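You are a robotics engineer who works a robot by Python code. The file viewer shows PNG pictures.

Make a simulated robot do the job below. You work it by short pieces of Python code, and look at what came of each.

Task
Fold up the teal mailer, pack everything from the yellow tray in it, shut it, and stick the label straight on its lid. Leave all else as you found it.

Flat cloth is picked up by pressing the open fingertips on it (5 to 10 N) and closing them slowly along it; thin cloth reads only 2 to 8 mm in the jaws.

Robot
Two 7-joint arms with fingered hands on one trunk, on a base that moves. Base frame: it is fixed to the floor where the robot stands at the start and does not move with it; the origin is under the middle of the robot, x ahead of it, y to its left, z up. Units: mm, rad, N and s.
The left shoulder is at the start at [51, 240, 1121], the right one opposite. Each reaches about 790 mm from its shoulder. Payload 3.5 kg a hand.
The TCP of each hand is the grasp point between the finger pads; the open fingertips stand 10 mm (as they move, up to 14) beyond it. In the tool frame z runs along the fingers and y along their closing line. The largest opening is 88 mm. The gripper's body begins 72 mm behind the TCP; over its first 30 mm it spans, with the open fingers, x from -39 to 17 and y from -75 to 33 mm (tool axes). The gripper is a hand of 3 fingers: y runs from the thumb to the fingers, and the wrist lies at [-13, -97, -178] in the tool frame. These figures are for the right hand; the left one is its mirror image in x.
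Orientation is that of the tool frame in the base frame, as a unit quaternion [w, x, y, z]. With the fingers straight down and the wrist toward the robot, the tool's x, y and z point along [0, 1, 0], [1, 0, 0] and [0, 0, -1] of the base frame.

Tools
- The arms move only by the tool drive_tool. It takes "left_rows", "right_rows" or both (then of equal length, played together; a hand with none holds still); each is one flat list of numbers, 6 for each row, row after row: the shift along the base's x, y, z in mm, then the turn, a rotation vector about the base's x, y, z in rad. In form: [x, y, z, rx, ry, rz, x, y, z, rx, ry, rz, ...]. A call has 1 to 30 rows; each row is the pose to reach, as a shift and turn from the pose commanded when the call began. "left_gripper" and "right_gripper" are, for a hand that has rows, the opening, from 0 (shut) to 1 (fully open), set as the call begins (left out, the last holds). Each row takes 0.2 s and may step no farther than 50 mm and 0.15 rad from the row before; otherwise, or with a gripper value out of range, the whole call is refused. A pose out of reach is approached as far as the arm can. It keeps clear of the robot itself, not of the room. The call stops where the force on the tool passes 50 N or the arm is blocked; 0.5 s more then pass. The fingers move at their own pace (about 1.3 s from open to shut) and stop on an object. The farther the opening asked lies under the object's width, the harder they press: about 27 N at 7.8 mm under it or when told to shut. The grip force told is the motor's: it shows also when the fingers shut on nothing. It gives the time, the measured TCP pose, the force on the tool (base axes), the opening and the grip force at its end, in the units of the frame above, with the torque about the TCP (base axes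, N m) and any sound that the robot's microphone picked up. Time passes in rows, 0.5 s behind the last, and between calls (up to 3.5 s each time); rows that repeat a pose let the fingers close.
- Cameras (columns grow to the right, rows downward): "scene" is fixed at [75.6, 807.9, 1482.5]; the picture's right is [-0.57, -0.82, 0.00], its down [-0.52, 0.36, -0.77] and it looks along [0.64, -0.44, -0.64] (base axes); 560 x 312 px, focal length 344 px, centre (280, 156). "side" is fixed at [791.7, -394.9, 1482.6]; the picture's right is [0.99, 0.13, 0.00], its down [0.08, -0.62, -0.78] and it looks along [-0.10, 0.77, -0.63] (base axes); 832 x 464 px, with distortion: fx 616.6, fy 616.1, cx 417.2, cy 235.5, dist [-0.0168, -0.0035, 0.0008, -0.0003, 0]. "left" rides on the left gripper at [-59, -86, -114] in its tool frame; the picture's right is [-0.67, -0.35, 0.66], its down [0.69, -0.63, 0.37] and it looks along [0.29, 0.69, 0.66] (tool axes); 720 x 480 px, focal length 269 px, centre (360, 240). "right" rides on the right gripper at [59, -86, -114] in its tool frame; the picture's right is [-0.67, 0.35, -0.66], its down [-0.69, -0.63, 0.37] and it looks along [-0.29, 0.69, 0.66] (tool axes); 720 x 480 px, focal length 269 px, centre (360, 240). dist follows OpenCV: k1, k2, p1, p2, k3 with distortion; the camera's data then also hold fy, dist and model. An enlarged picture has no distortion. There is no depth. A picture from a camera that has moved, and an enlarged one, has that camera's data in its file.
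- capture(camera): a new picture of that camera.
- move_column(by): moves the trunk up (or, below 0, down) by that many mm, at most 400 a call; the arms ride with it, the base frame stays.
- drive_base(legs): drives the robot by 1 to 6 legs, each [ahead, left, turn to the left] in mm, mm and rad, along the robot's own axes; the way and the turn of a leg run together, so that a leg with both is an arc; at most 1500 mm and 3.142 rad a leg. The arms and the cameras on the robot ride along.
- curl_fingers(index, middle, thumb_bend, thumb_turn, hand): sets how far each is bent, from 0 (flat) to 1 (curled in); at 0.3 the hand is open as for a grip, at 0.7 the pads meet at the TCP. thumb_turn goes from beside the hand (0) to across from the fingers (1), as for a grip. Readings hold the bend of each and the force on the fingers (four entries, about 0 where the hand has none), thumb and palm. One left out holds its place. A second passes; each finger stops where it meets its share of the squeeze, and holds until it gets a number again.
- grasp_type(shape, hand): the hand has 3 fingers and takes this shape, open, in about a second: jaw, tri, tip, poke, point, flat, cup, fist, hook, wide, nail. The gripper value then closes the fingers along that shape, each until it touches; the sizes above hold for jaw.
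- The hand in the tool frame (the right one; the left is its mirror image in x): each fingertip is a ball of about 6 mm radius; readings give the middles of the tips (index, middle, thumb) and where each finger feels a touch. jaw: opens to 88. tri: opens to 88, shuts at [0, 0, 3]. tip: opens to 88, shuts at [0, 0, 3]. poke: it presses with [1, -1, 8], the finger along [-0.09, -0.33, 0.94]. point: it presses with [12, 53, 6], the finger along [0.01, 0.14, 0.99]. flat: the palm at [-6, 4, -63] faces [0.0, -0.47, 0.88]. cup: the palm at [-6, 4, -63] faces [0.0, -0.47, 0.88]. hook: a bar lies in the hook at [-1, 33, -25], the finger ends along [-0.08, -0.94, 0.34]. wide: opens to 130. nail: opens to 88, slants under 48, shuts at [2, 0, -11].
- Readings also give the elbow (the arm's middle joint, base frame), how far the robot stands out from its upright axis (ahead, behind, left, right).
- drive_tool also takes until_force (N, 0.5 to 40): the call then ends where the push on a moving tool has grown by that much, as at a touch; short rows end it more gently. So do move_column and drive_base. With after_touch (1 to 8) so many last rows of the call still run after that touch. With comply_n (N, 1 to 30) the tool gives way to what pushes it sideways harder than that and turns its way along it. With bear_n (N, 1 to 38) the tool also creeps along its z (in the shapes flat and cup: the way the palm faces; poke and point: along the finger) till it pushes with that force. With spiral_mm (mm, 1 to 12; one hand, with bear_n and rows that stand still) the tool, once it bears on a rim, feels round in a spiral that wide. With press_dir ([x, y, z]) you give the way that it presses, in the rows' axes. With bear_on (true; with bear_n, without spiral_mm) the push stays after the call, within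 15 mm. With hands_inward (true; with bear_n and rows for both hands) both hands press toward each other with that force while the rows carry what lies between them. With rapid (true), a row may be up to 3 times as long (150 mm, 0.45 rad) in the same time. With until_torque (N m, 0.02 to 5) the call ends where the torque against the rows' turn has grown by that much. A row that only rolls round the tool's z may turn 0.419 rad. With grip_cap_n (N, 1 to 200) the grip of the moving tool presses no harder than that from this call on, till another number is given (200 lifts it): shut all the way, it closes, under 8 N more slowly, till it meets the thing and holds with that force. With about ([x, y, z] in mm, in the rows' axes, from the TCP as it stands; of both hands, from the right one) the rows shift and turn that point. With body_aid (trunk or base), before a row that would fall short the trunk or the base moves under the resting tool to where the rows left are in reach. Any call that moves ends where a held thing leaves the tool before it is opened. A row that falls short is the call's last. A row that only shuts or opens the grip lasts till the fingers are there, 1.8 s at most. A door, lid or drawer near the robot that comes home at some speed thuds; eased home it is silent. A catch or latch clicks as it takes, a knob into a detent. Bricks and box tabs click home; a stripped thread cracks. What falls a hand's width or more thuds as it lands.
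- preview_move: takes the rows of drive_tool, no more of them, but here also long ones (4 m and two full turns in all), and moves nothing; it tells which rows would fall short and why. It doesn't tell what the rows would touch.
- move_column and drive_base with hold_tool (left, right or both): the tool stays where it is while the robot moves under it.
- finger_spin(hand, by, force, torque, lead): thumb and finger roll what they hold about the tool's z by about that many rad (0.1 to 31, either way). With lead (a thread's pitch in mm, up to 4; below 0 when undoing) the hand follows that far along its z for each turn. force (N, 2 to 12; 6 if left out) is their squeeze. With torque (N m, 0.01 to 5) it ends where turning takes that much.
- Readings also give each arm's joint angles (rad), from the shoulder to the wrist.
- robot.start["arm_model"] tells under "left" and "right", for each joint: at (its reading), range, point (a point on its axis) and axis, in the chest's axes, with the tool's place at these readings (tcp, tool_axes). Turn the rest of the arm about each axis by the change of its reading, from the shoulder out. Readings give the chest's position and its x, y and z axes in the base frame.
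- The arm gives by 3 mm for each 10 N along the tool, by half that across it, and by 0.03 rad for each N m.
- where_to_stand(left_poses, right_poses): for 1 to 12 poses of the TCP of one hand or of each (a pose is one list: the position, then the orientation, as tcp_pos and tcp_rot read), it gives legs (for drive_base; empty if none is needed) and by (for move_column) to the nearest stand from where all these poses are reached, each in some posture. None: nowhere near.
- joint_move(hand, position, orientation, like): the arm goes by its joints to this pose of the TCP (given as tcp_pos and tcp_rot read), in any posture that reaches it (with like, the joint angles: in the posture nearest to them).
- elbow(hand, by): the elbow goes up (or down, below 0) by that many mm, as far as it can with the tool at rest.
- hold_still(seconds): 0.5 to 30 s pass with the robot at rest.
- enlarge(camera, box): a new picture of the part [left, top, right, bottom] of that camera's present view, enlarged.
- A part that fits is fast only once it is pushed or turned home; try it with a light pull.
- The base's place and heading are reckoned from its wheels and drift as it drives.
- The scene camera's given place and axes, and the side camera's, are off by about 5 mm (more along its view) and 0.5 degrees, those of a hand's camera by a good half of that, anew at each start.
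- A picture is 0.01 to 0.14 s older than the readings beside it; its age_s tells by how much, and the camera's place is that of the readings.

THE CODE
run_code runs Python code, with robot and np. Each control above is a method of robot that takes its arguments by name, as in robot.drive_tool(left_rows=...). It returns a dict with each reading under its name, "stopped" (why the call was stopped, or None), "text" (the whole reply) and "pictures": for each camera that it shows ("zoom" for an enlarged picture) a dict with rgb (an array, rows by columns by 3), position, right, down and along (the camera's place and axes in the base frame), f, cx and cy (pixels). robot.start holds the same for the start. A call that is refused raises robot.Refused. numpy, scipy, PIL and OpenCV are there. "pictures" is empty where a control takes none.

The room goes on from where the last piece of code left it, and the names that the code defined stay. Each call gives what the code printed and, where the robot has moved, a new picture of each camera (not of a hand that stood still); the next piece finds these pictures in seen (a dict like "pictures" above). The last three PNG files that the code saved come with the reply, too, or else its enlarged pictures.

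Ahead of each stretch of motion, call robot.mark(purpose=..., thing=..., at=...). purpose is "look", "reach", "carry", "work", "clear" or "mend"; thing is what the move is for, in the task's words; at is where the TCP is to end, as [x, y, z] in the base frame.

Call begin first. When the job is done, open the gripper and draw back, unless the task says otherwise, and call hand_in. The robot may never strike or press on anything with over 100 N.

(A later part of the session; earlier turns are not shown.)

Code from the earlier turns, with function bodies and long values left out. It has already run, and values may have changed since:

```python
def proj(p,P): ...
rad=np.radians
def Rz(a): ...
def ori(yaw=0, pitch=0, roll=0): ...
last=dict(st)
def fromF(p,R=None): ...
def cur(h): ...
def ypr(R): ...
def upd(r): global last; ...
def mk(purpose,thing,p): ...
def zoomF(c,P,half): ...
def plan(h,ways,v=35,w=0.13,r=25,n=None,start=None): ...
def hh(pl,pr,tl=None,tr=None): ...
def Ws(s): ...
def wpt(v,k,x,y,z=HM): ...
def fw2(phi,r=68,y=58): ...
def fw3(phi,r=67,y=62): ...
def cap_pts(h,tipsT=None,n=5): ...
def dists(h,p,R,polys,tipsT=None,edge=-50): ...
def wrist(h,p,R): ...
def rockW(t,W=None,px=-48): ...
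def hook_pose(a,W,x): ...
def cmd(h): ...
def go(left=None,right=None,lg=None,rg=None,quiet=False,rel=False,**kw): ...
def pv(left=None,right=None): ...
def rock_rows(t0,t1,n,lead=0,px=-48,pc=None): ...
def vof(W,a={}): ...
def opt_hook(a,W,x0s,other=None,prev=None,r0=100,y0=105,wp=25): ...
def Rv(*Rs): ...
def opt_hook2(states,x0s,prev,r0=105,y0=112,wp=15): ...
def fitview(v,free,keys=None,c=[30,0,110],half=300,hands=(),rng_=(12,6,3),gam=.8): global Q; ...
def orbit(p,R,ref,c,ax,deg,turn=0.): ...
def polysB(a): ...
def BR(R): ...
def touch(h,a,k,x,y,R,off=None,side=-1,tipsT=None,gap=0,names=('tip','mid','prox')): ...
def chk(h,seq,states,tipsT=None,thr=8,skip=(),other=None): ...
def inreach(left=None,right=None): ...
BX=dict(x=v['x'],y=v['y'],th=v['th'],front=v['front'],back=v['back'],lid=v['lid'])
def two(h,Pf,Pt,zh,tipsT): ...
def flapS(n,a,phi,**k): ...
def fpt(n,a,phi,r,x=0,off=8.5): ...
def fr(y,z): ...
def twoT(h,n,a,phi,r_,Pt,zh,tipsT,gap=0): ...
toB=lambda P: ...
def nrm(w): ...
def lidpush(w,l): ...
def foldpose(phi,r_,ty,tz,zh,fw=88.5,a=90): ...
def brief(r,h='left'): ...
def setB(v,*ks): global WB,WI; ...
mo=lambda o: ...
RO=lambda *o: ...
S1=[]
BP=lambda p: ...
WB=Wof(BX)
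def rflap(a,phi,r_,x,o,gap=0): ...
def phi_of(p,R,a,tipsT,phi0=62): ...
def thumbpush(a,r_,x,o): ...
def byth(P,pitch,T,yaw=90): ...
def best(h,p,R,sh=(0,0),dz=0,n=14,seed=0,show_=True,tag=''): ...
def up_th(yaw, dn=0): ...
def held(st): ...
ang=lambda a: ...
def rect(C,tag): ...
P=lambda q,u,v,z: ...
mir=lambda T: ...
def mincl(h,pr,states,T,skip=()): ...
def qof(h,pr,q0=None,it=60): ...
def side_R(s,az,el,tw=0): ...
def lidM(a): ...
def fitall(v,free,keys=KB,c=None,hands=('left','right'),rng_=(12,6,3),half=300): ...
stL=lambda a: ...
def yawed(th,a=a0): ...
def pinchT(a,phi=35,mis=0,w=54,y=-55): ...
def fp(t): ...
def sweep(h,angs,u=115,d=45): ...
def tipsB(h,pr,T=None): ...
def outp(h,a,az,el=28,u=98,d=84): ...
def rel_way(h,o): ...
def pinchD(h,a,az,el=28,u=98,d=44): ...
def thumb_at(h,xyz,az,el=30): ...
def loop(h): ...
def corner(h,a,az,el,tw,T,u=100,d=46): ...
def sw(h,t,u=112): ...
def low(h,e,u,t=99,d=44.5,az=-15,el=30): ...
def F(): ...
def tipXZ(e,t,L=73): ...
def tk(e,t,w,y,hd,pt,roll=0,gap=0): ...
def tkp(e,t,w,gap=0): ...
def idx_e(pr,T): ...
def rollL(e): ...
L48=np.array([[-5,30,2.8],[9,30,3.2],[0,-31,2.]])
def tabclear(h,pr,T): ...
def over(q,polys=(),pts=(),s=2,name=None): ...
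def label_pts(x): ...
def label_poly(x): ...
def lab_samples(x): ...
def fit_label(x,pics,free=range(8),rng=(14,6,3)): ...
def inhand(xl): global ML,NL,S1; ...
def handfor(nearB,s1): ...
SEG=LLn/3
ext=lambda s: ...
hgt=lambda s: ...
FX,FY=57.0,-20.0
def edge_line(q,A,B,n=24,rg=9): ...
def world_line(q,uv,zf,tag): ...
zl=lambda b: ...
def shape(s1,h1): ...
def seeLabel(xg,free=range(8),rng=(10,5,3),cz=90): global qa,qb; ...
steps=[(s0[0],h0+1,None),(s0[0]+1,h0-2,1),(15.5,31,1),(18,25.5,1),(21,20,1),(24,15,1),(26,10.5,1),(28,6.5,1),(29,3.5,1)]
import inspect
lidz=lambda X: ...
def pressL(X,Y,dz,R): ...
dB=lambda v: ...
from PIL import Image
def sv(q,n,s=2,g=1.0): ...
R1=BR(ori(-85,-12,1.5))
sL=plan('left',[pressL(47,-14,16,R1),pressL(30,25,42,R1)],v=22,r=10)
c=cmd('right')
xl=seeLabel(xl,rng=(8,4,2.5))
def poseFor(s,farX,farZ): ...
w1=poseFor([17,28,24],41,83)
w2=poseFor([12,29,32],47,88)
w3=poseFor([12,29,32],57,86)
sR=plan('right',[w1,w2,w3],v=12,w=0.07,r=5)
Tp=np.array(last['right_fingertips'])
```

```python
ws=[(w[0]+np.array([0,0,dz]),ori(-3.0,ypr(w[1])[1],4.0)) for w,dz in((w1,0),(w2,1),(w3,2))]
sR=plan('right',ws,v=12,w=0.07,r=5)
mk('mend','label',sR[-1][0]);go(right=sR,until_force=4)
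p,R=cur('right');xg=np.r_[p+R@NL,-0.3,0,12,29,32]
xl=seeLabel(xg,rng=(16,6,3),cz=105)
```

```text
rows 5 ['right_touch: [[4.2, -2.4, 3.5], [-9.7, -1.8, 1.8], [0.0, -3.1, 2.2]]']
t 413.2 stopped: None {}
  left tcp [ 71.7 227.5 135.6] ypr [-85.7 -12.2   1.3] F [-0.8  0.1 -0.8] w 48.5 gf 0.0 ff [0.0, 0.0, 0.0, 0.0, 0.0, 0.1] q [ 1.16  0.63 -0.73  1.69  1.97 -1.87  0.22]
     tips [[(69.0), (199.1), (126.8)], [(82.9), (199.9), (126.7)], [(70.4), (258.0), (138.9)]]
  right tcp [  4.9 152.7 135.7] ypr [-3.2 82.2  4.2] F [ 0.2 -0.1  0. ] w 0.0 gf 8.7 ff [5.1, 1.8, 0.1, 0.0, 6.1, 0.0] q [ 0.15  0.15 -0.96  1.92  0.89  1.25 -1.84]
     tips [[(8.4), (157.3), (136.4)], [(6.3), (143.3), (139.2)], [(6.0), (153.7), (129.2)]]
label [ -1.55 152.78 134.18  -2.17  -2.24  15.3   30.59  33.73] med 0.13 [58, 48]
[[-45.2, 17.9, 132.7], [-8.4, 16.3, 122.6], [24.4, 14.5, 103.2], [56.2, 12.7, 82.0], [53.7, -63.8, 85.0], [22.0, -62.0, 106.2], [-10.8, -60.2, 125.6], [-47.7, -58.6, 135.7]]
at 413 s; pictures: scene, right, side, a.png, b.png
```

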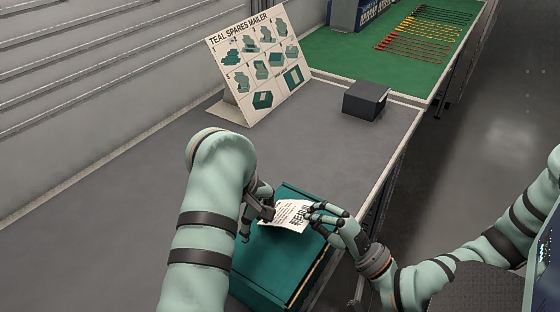

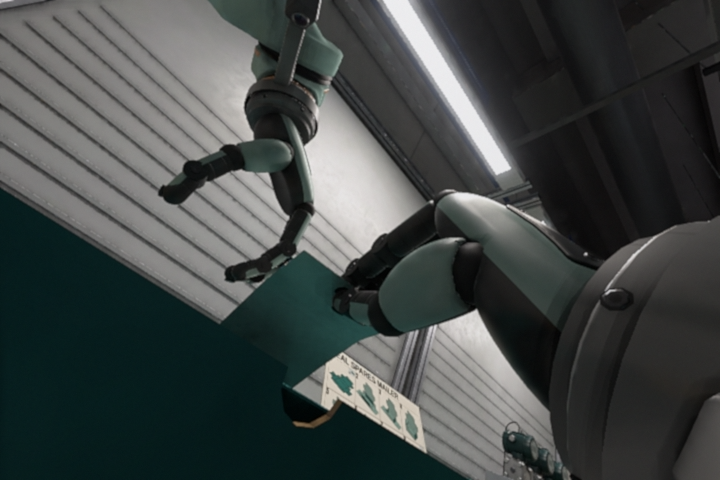

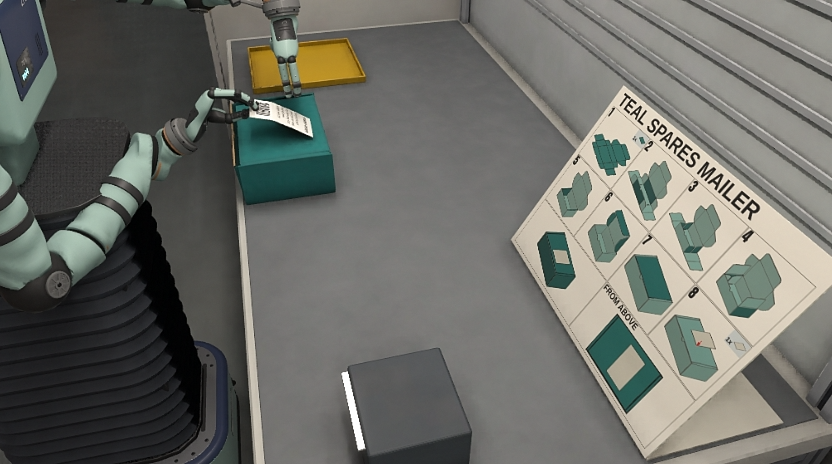

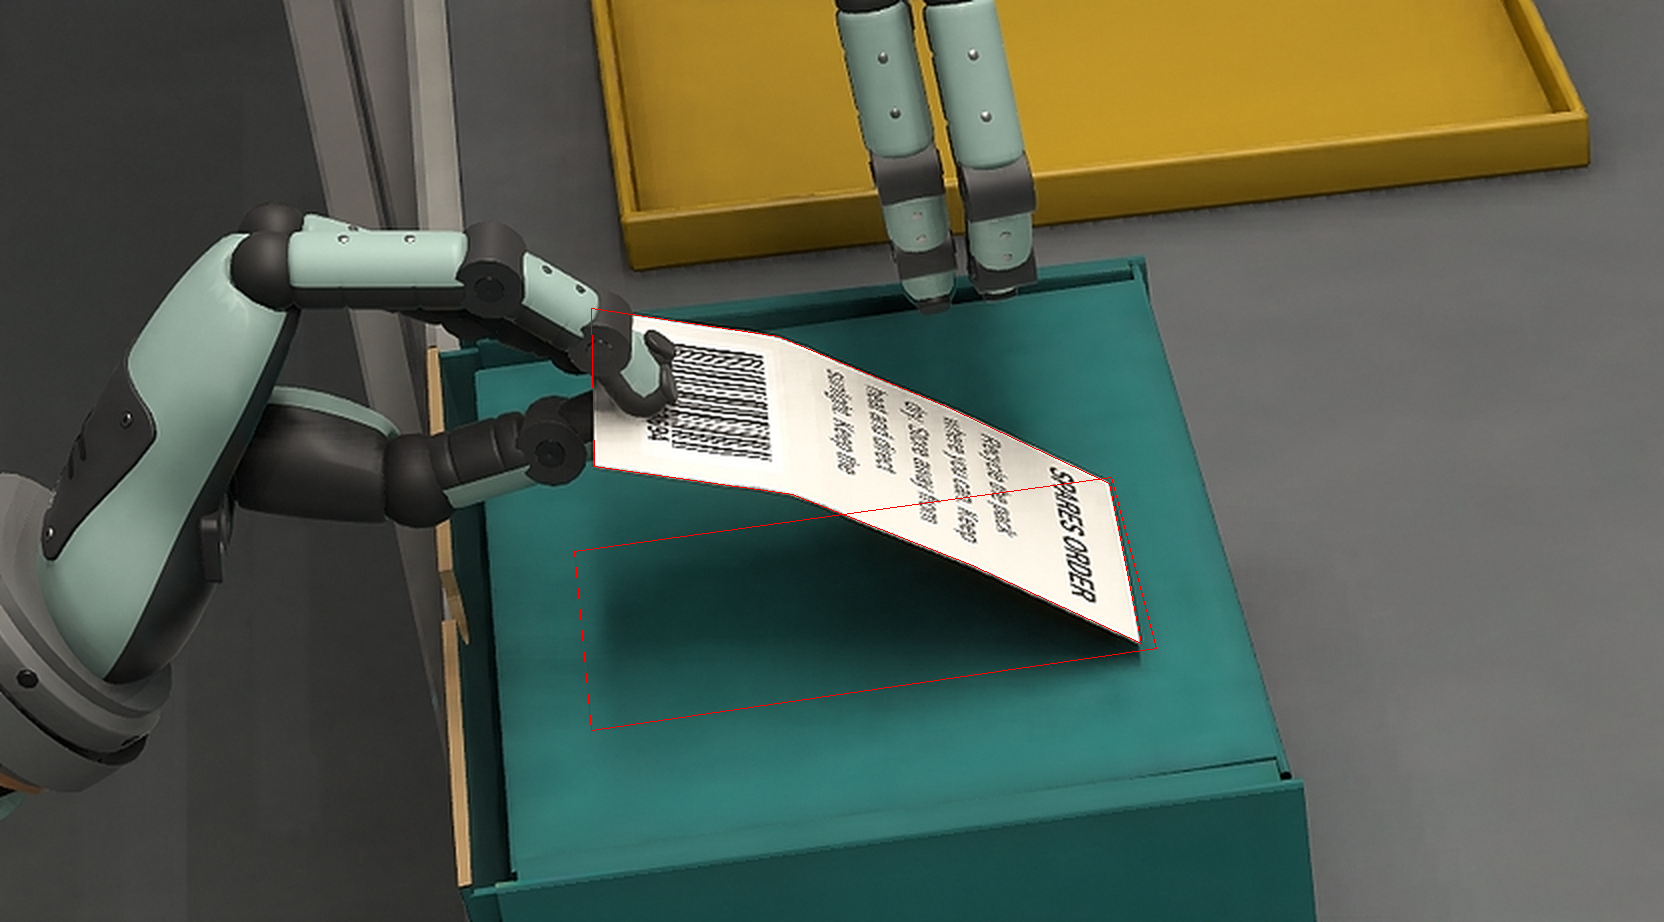

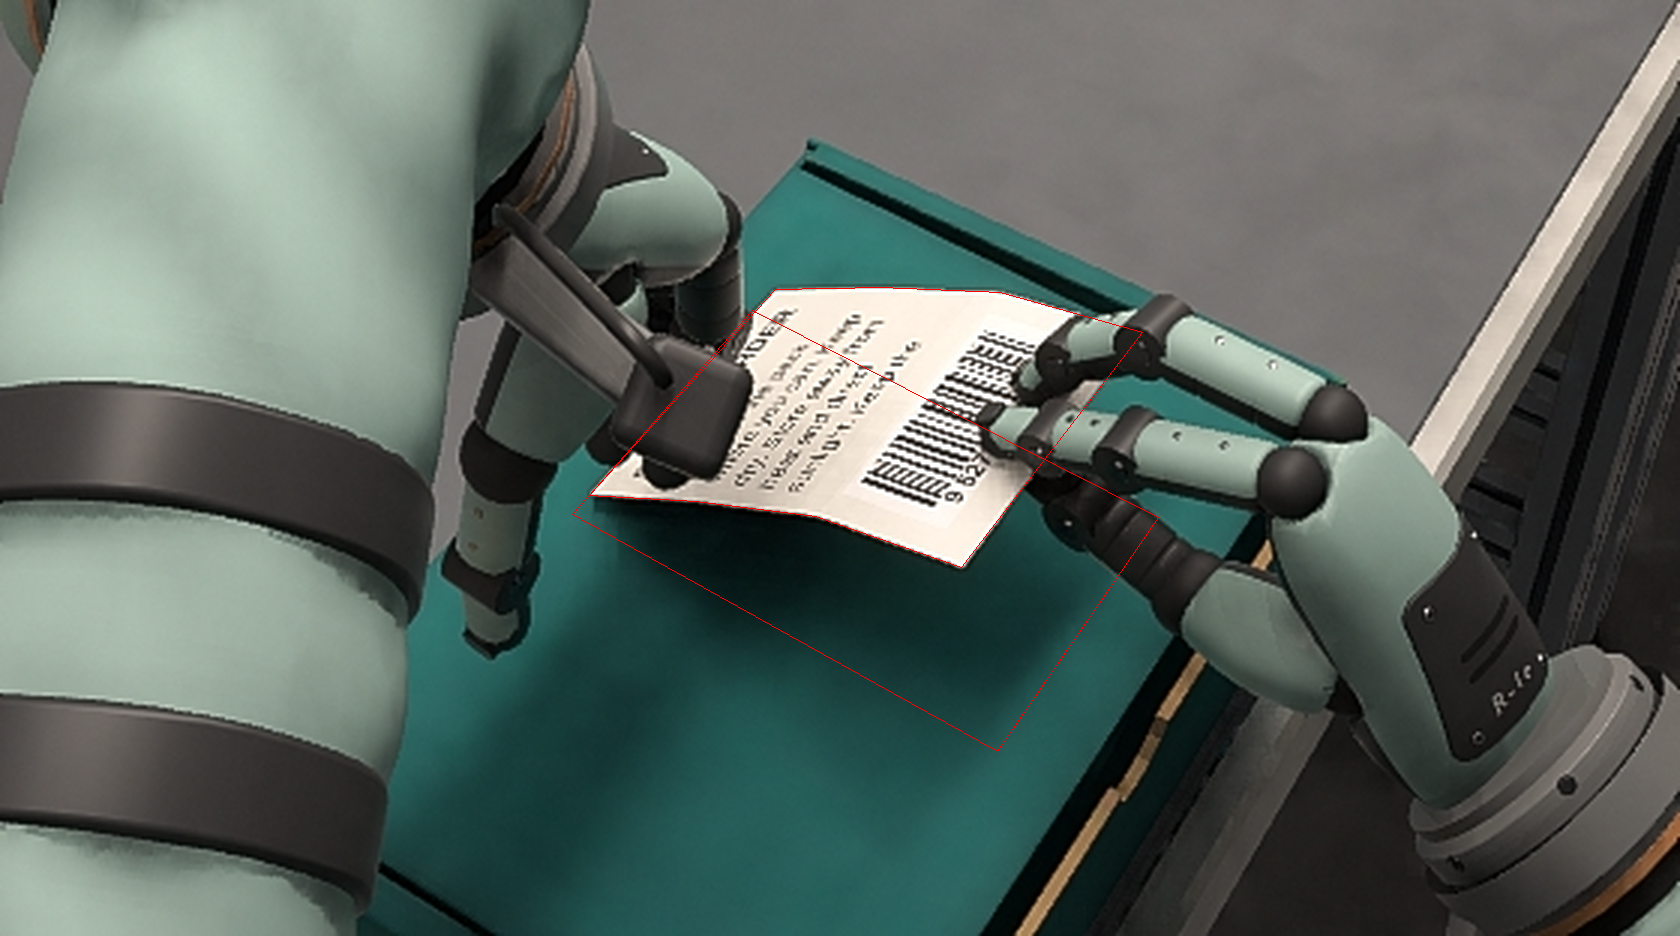

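```python
inhand(xl);print(NL.round(1),S1)
seq=[poseFor(xl[5:8],57,83)]
for s1,h1 in[(15.5,38),(17,32),(19,26),(21.5,20),(24,15),(26,10.5),(28,6.5),(29,3.5)]:
    s=shape(s1,h1);seq.append(poseFor(s,57,80.6))
Tp=np.array(last['right_fingertips'])
chk('right',seq,[BX]*len(seq),Tp,thr=10)
inreach(right=seq)
```

```text
[-0.4 -2.3 -6.1] 15.303367667808931
0 [  7. 153. 135.] [-1.3 82.1  6.4] {} 
1 [  5. 153. 130.] [-1.4 81.9  6.4] {} 
2 [  2. 153. 125.] [-1.5 80.4  6.4] {} 
3 [  0. 153. 120.] [-1.8 78.4  6.4] {} 
4 [ -1. 153. 115.] [-2.  75.9  6.3] {} 
5 [ -1. 153. 112.] [-2.3 73.4  6.2] {} 
6 [ -1. 153. 108.] [-2.5 71.4  6.1] {} 
7 [ -1. 153. 105.] [-2.7 69.4  6.1] {'front:thumb': 9.5} 
8 [ -1. 153. 103.] [-2.8 68.4  6. ] {'front:thumb': 7.6, 'lid:thumb': 8.8, 'lid:ttip': 9.6, 'tuck:thumb': 10.0} 
preview 9 ['every row is in reach']
at 413 s; pictures: scene, side
```

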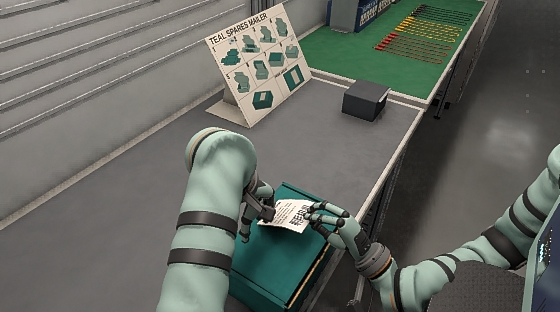

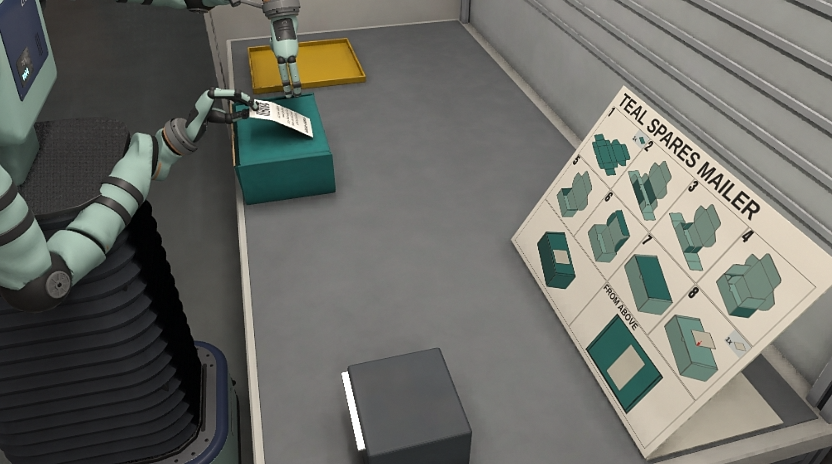

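```python
seq[-1]=poseFor(shape(30.5,3.5),57,80.6);seq.append(poseFor(shape(33,0.8),57,80.6))
chk('right',seq[-1:],[BX],Tp,thr=10)
mk('carry','label',seq[-1][0]);go(right=seq,until_force=5)
xl=seeLabel(np.r_[cur('right')[0]+cur('right')[1]@NL,-0.3,0,33,3,0],rng=(12,5,3))
print(tipsB('right',cur('right'),np.array(last['right_fingertips'])).round(1))
```

```text
0 [  0. 153. 102.] [-3.3 64.3  5.8] {'lid:thumb': 9.0, 'front:thumb': 9.2, 'lid:ttip': 9.8} 
rows 10 ['right_touch: [[3.6, -2.8, 1.5], [-9.9, -0.9, 1.9], [1.4, -2.8, 2.2]]']
t 415.6 stopped: None {}
  left tcp [ 71.7 227.6 135.6] ypr [-85.7 -12.2   1.3] F [-0.8 -0.  -0.2] w 48.5 gf 0.0 ff [0.0, 0.0, 0.0, 0.0, 0.0, 0.0] q [ 1.16  0.63 -0.73  1.68  1.97 -1.87  0.22]
     tips [[(69.0), (199.2), (126.8)], [(82.9), (200.0), (126.7)], [(70.5), (258.1), (138.9)]]
  right tcp [ -1.1 153.3 101.5] ypr [-3.3 64.5  5.5] F [-0.7  0.3  0.1] w 0.3 gf 8.9 ff [5.5, 1.4, 0.0, 0.0, 6.8, 0.1] q [ 0.04  0.1  -0.94  2.03  1.25  1.16 -2.08]
     tips [[(2.2), (157.2), (101.1)], [(1.6), (143.8), (104.0)], [(-1.9), (154.6), (95.0)]]
label [ -8.11 153.85 101.98   0.72   0.06  31.54   1.03   0.17] med 0.13 [56, 46]
[[-53.7, 18.9, 102.0], [-21.2, 19.6, 82.0], [17.0, 20.3, 81.3], [55.2, 21.0, 81.2], [56.6, -55.6, 81.2], [18.4, -56.3, 81.3], [-19.7, -57.0, 82.0], [-52.3, -57.6, 101.9]]
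[[-42.7 -16.  101.1]
 [-43.3 -29.3 104. ]
 [-46.8 -18.6  95. ]]
at 416 s; pictures: scene, right, side, a.png, b.png
```

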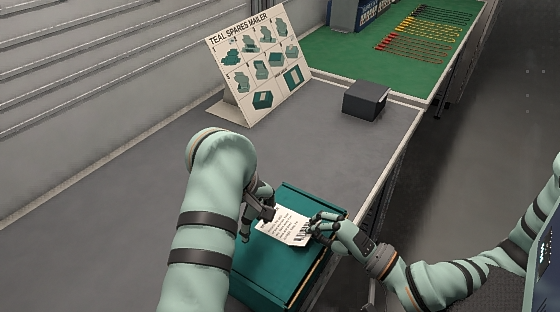

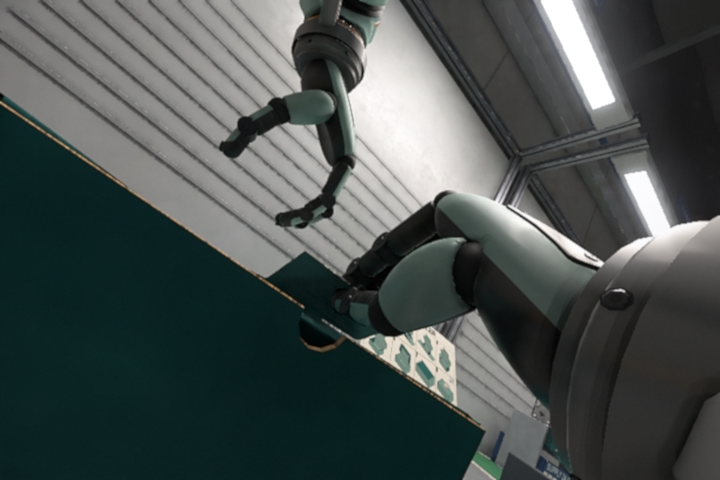

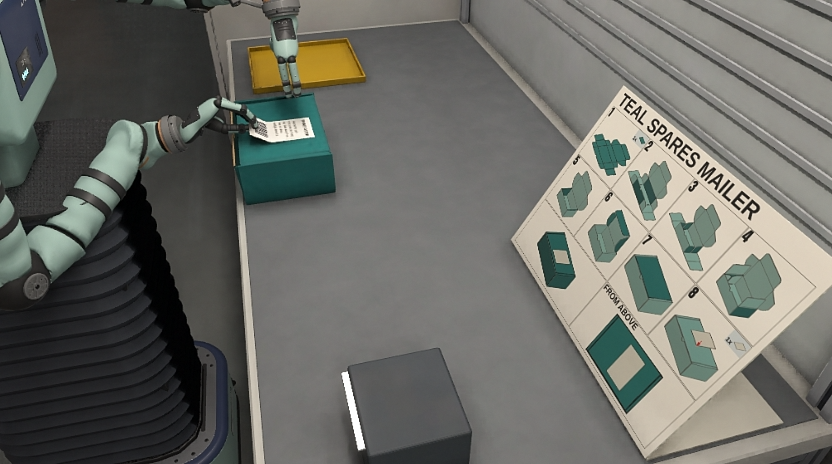

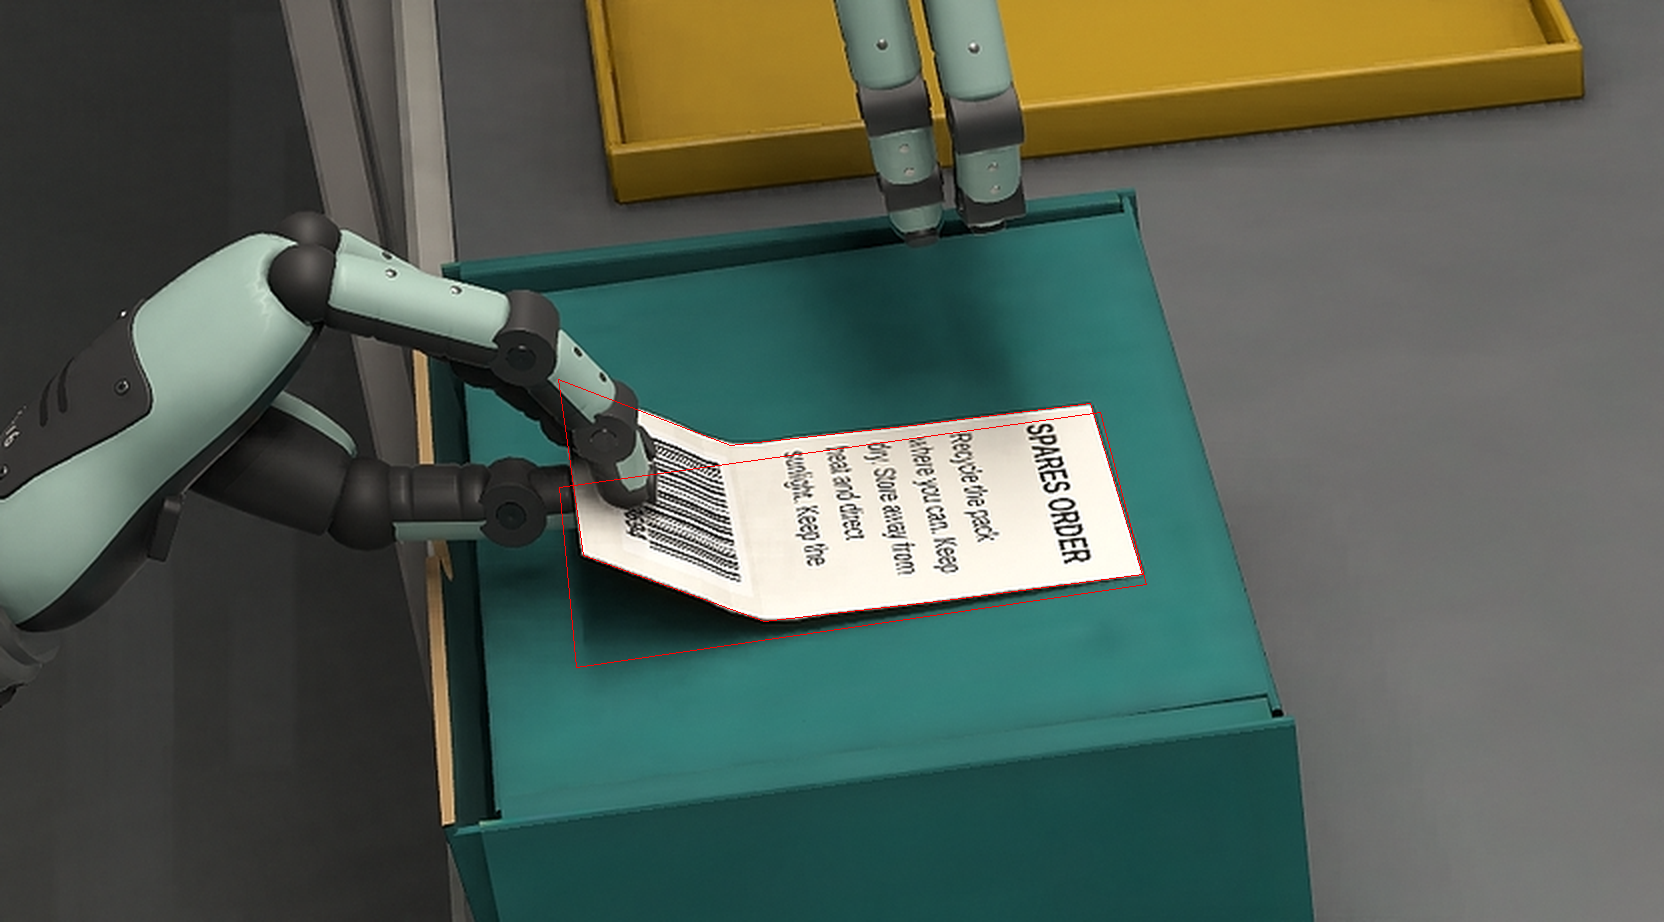

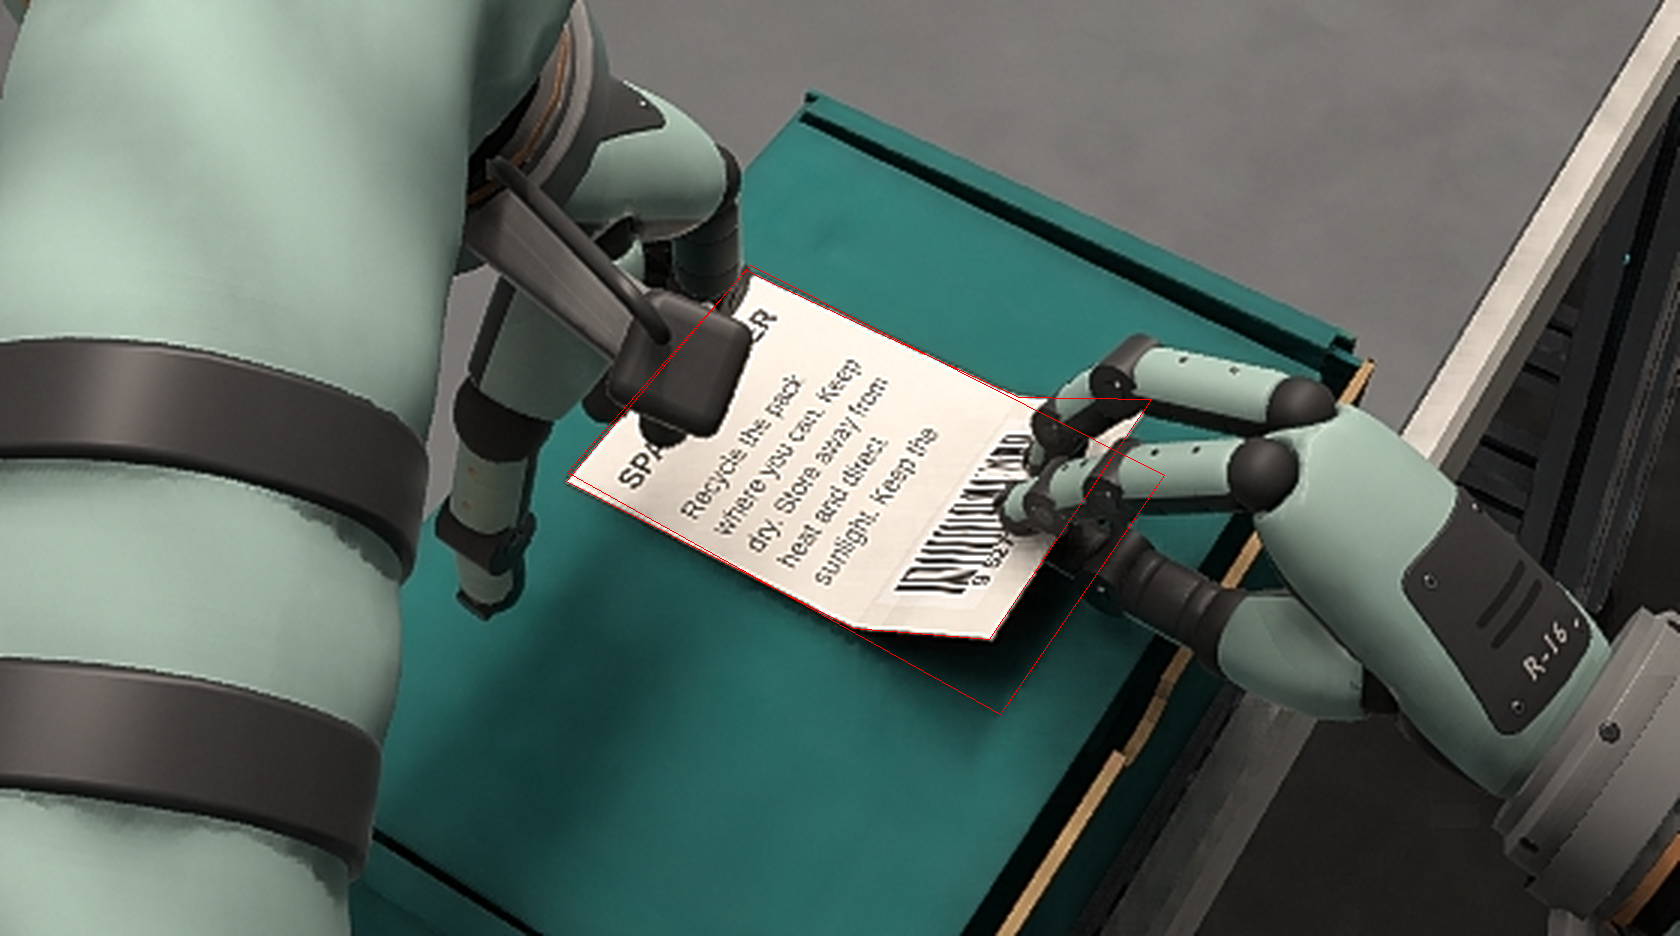

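```python
c=cmd('right');pr1=(c[0]+dB([1.2,-0.6,-2.0]),Rz(rad(-1.0))@c[1])
R1=BR(ori(-85,-12,2.0))
sL=plan('left',[pressL(6,-16,22,R1),pressL(3,-20,6,R1)],v=22,r=12)
rt=np.array(last['right_fingertips'])
print([hh(a,pr1,L48,rt) for a in sL],hh(pressL(3,-20,0,R1),pr1,L48,rt))
mk('reach','label on the lid',sL[-1][0]);go(left=sL,right=[pr1]*len(sL))
xl=seeLabel(xl,rng=(8,4,3))
print(tipsB('left',cur('left'),np.array(last['left_fingertips'])).round(1))
```

```text
[(54, 'tip0', 'tip0'), (40, 'tip0', 'tip0'), (28, 'mid0', 'mid1'), (22, 'prox0', 'mid1')] (22, 'prox0', 'mid1')
rows 4 ['right_touch: [[4.3, -3.1, 1.9], [-9.8, -0.8, 2.2], [0.9, -2.7, 3.3]]']
t 416.9 stopped: None {}
  left tcp [ 43.8 181.2  99. ] ypr [-85.8 -12.4   1.8] F [ 0.4 -0.2  0.3] w 48.5 gf 0.1 ff [0.0, 0.0, 0.0, 0.0, 0.0, 0.0] q [ 1.12  0.52 -0.8   1.72  1.81 -1.81  0.29]
     tips [[(41.2), (152.9), (90.1)], [(55.0), (153.7), (90.0)], [(42.5), (211.8), (102.5)]]
  right tcp [  1.7 152.8  98.9] ypr [-4.2 64.1  5.7] F [-0.8  0.8  0.2] w 0.3 gf 9.1 ff [5.3, 1.8, 0.0, 0.0, 7.3, 0.0] q [ 0.04  0.08 -0.93  2.02  1.24  1.17 -2.08]
     tips [[(5.0), (156.6), (98.5)], [(4.2), (143.3), (101.3)], [(0.8), (154.1), (92.4)]]
label [ -5.7  152.89 101.26   0.96  -0.08  36.94  -4.97   0.31] med 0.1 [44, 9]
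[[-51.5, 18.0, 101.2], [-20.9, 18.7, 78.2], [17.1, 19.5, 81.6], [55.3, 20.4, 81.4], [57.1, -56.2, 81.5], [18.9, -57.0, 81.7], [-19.2, -57.9, 78.4], [-49.7, -58.6, 101.3]]
[[ -3.7 -20.   90.1]
 [ 10.2 -19.1  90. ]
 [ -2.7  38.9 102.5]]
at 417 s; pictures: scene, left, side, a.png, b.png
```

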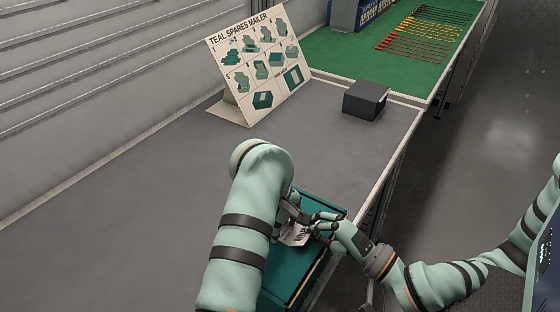

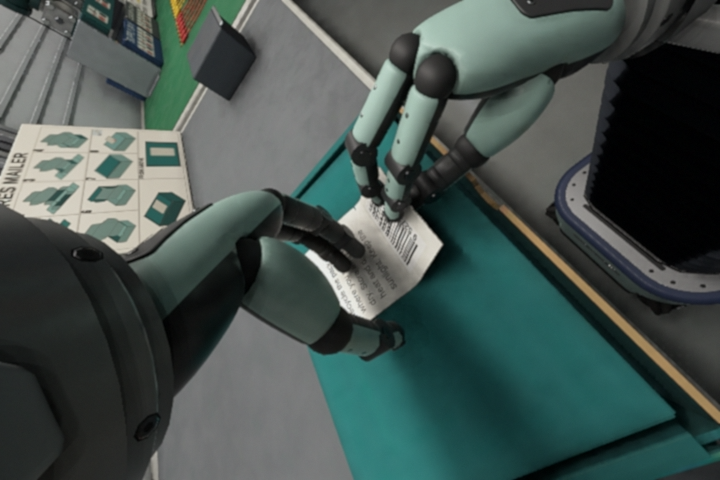

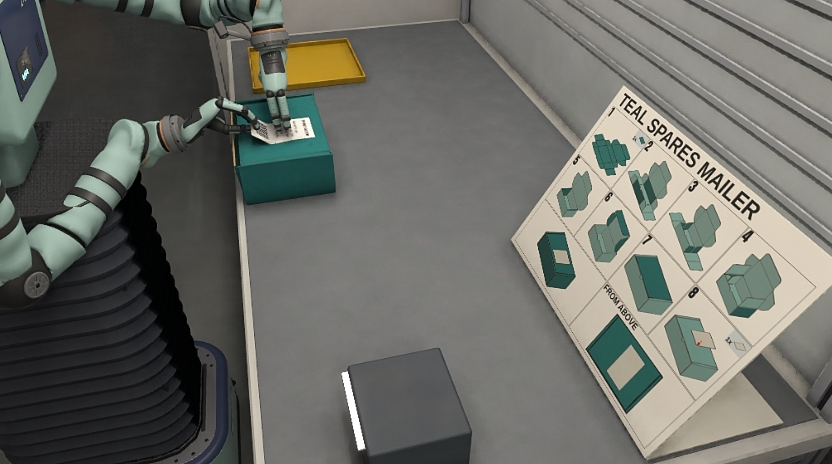

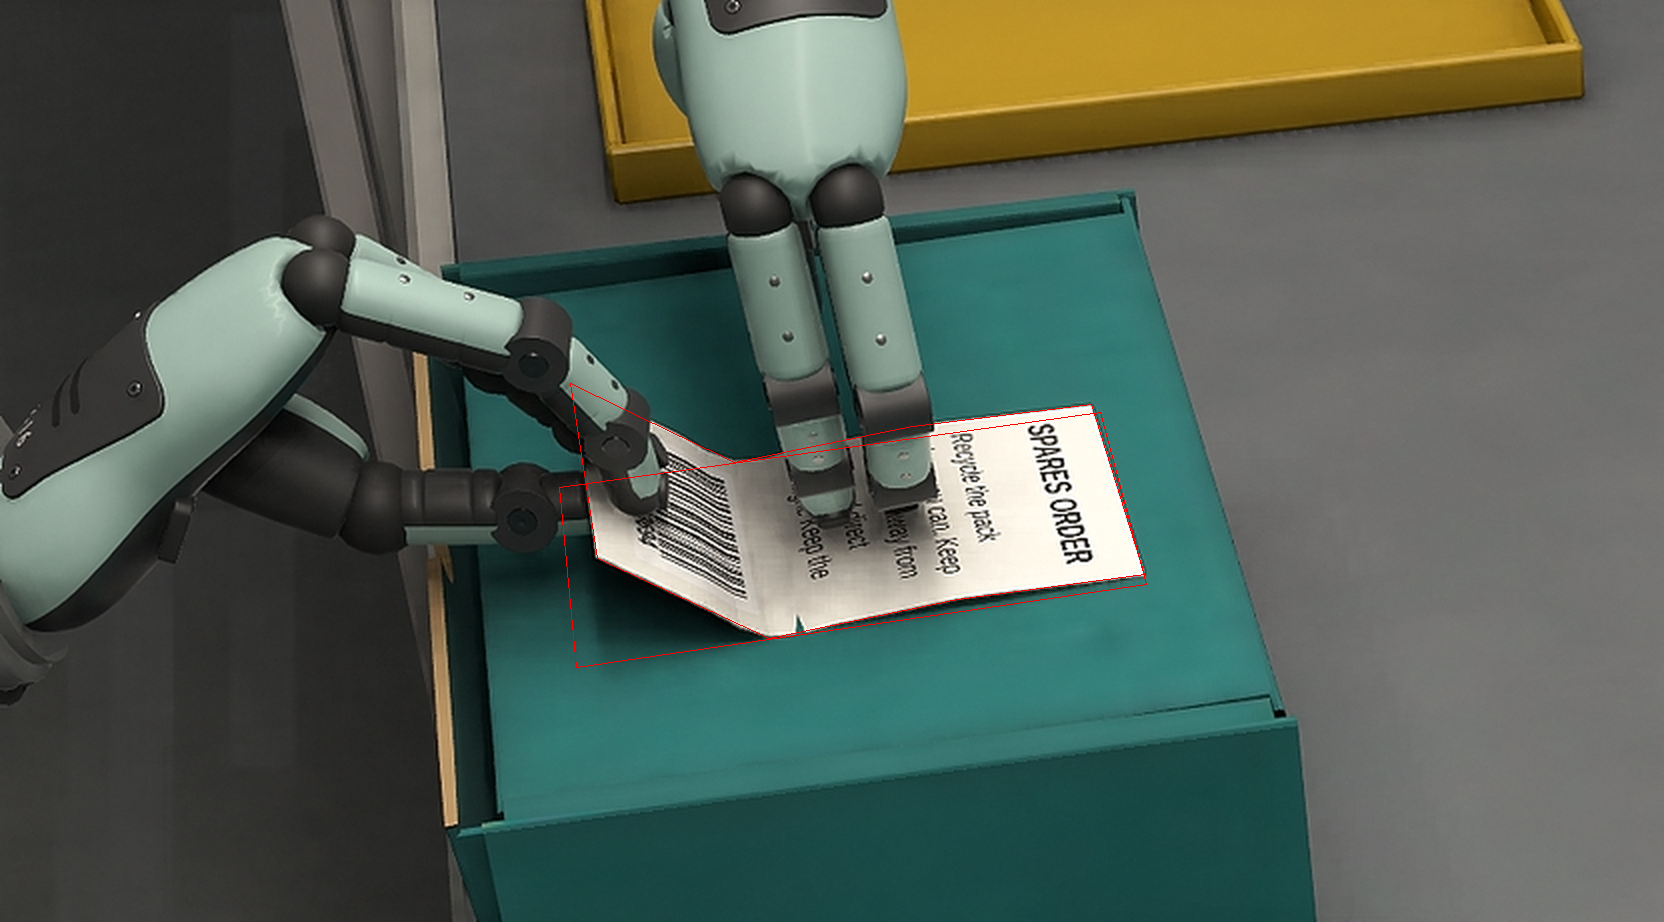

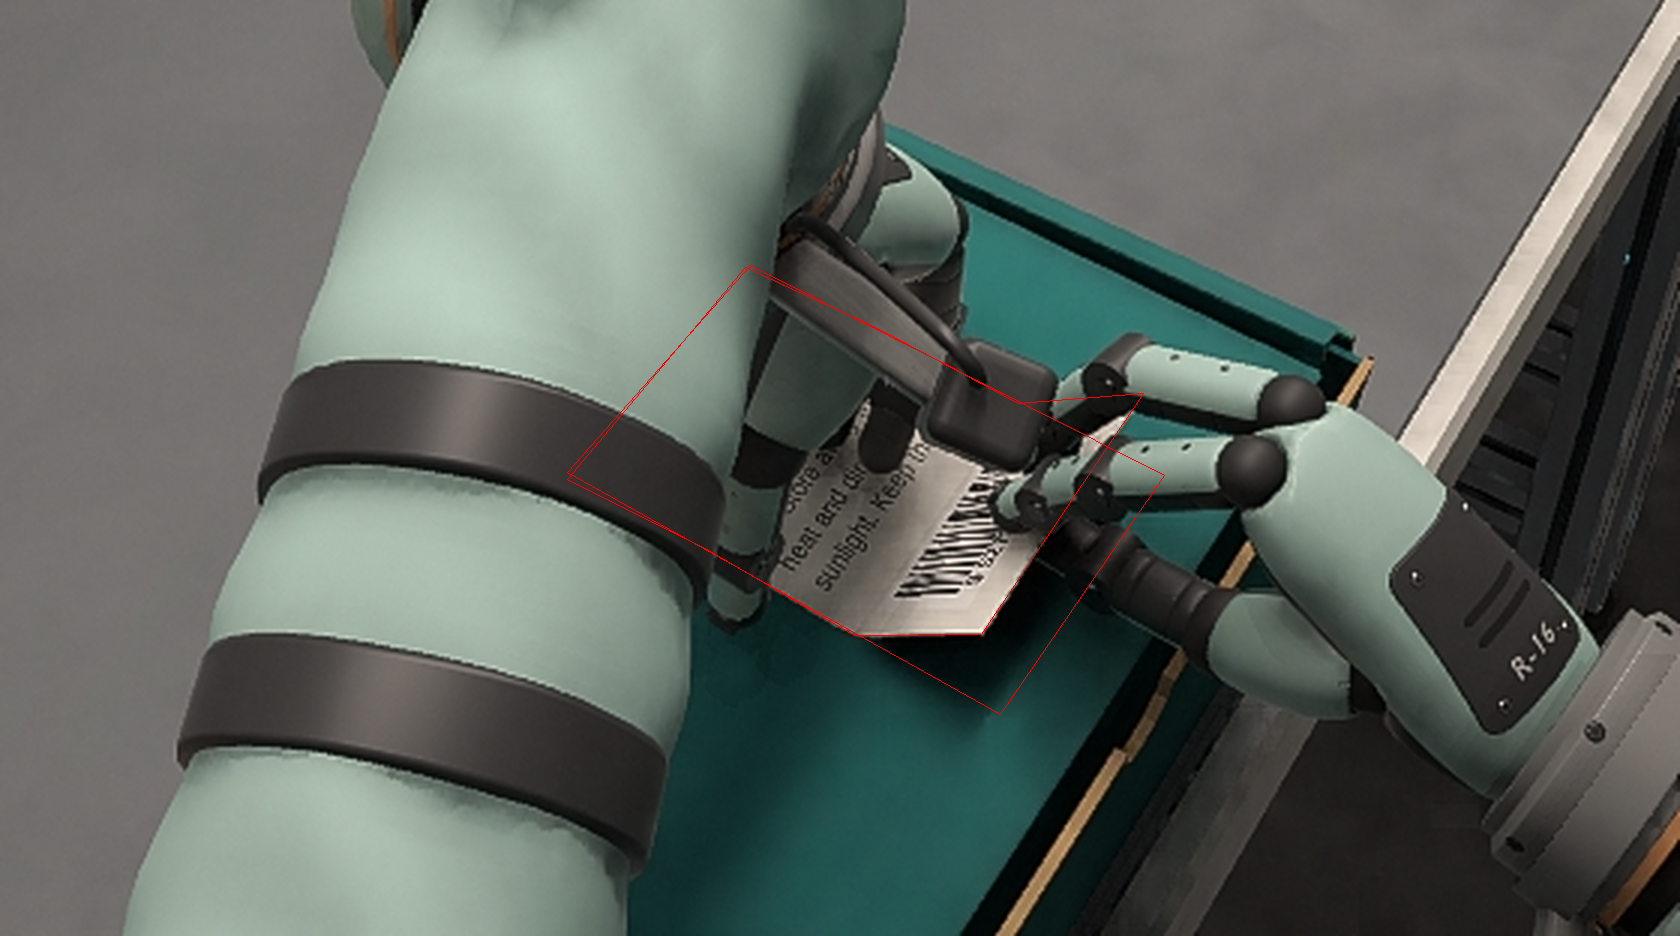

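```python
qa=zoomF('side',BP([0,0,80]),175)
def rect(q,zf,X0=-100,X1=100,Y0=-140,Y1=140,s=4):
    Xs=np.arange(X1,X0,-1/s);Ys=np.arange(Y1,Y0,-1/s);XX,YY=np.meshgrid(Xs,Ys,indexing='ij')
    Pb=np.stack([XX,YY,zf(XX),np.ones_like(XX)],-1).reshape(-1,4)@WB.T
    uv=proj(q,Pb[:,:3]).reshape(XX.shape+(2,)).astype(np.float32)
    import cv2
    return cv2.remap(q['rgb'],uv[...,0]-.5,uv[...,1]-.5,cv2.INTER_CUBIC)
im=rect(qa,lambda X:lidz(X)+0.3)
from PIL import ImageDraw
I=Image.fromarray((255*(im/255.)**0.75).astype(np.uint8));d=ImageDraw.Draw(I)
for X in(-76,57,77): d.line([(0,(100-X)*4),(1120,(100-X)*4)],fill=(255,0,0))
for Y in(-110,-58.3,18.3,110): d.line([((140-Y)*4,0),((140-Y)*4,800)],fill=(255,0,0))
I.resize((1680,1200),Image.LANCZOS).save('a.png')
```

```text
at 417 s; pictures: a.png
```

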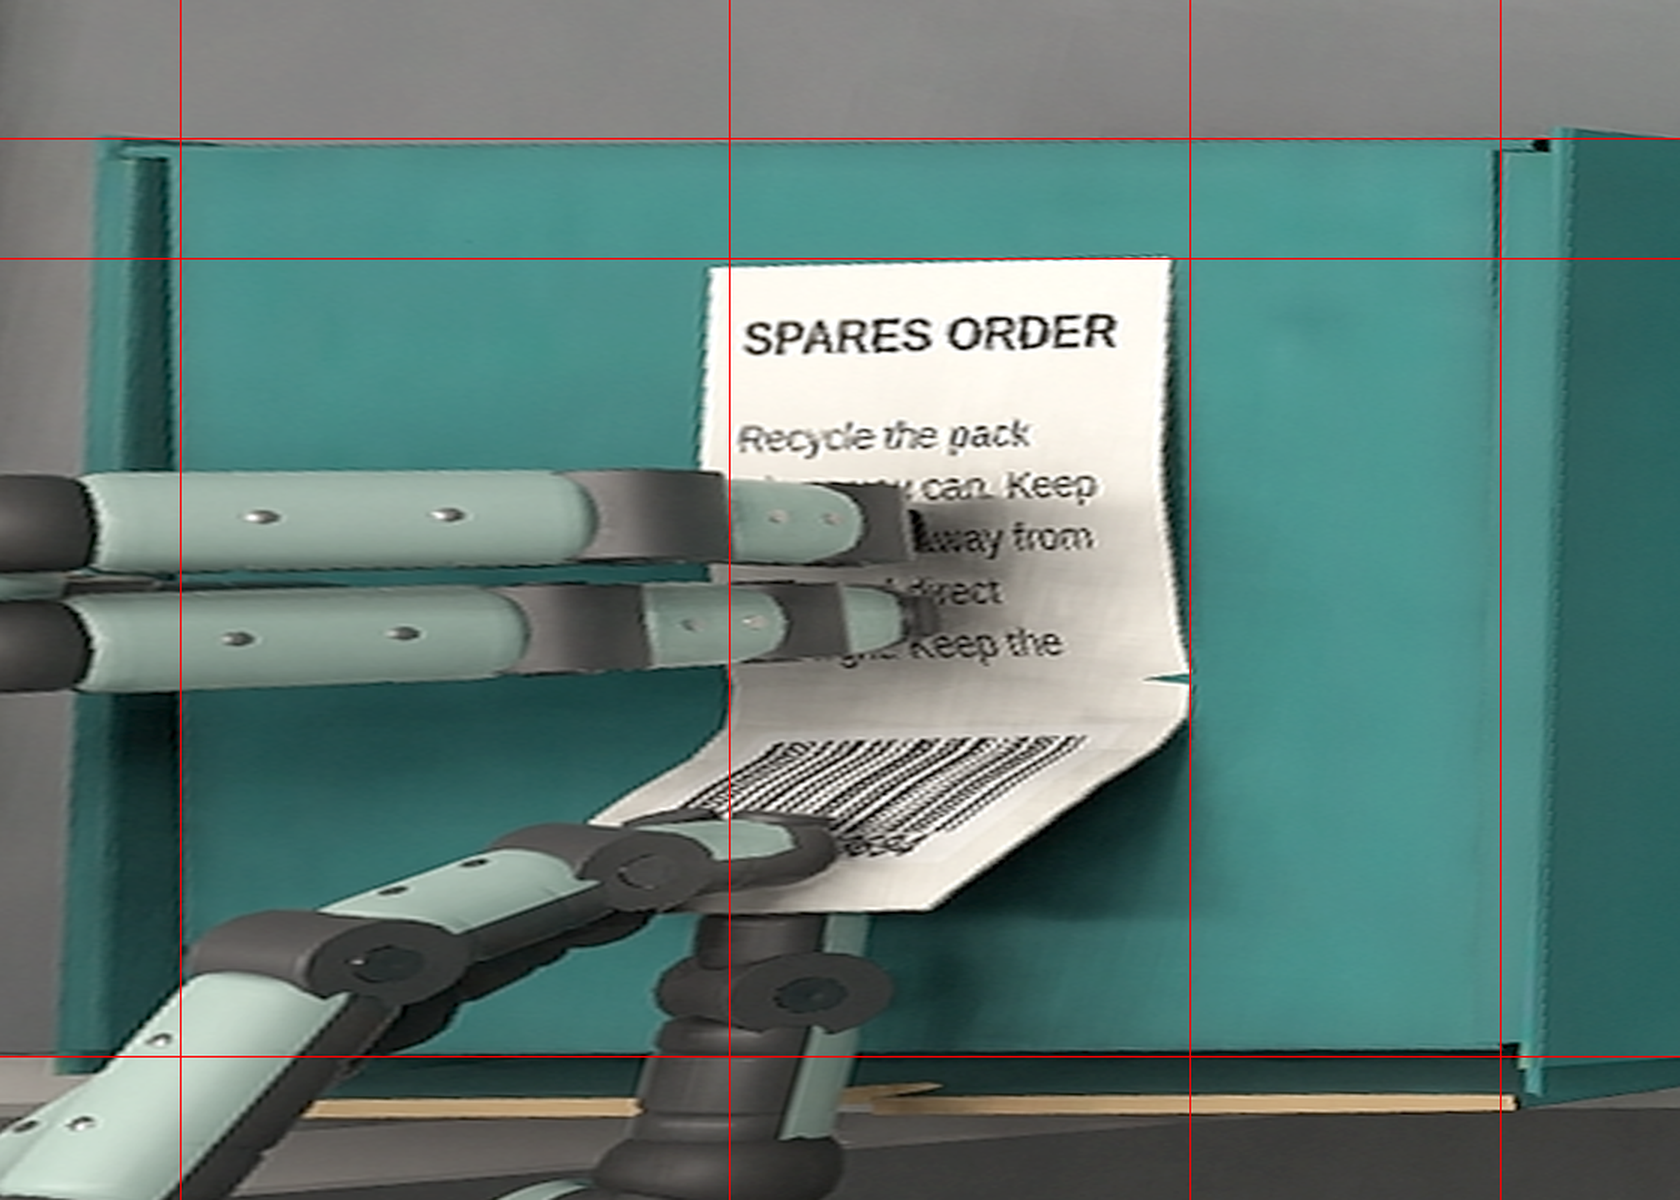

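```python
sL=[pressL(3,-20,2.5,R1)]*8
mk('work','label on the lid',pressL(3,-20,0,R1)[0]);go(left=sL,bear_n=14,press_dir=[0,0,-1],bear_on=True)
print(tipsB('left',cur('left'),np.array(last['left_fingertips'])).round(1))
qa=zoomF('side',BP([0,-10,90]),150);sv(qa,'a.png',1.8)
```

```text
rows 8 ['left_mean force: [2.32, 0.13, 14.72]', 'left_touch: [[-8.4, 30.7, 10.1], [7.0, 30.6, 10.2], -]', 'right_mean force: [0.1, 1.51, -0.83]', 'right_touch: [[3.9, -3.2, 1.5], [-9.6, -0.9, 0.9], [0.1, -3.0, 3.0]]']
t 418.8 stopped: None {}
  left tcp [ 44.5 180.4  95.6] ypr [-85.4 -11.6   1.7] F [ 2.8  0.2 13.6] w 48.7 gf 0.1 ff [10.5, 2.6, 0.0, 0.0, 0.1, 0.0] q [ 1.1   0.52 -0.79  1.72  1.79 -1.79  0.27]
     tips [[(42.2), (152.5), (86.7)], [(56.7), (150.9), (86.4)], [(43.1), (211.0), (98.6)]]
  right tcp [  1.7 152.8  98.6] ypr [-4.2 64.1  5.7] F [ 0.7  0.7 -0.3] w 0.5 gf 9.3 ff [5.1, 1.6, 0.0, 0.0, 7.1, 0.1] q [ 0.04  0.08 -0.93  2.02  1.24  1.17 -2.08]
     tips [[(5.0), (156.6), (98.2)], [(4.2), (143.3), (101.0)], [(0.8), (154.1), (92.1)]]
[[ -2.7 -20.4  86.7]
 [ 11.8 -21.9  86.4]
 [ -2.2  38.1  98.6]]
at 419 s; pictures: scene, left, side, a.png
```

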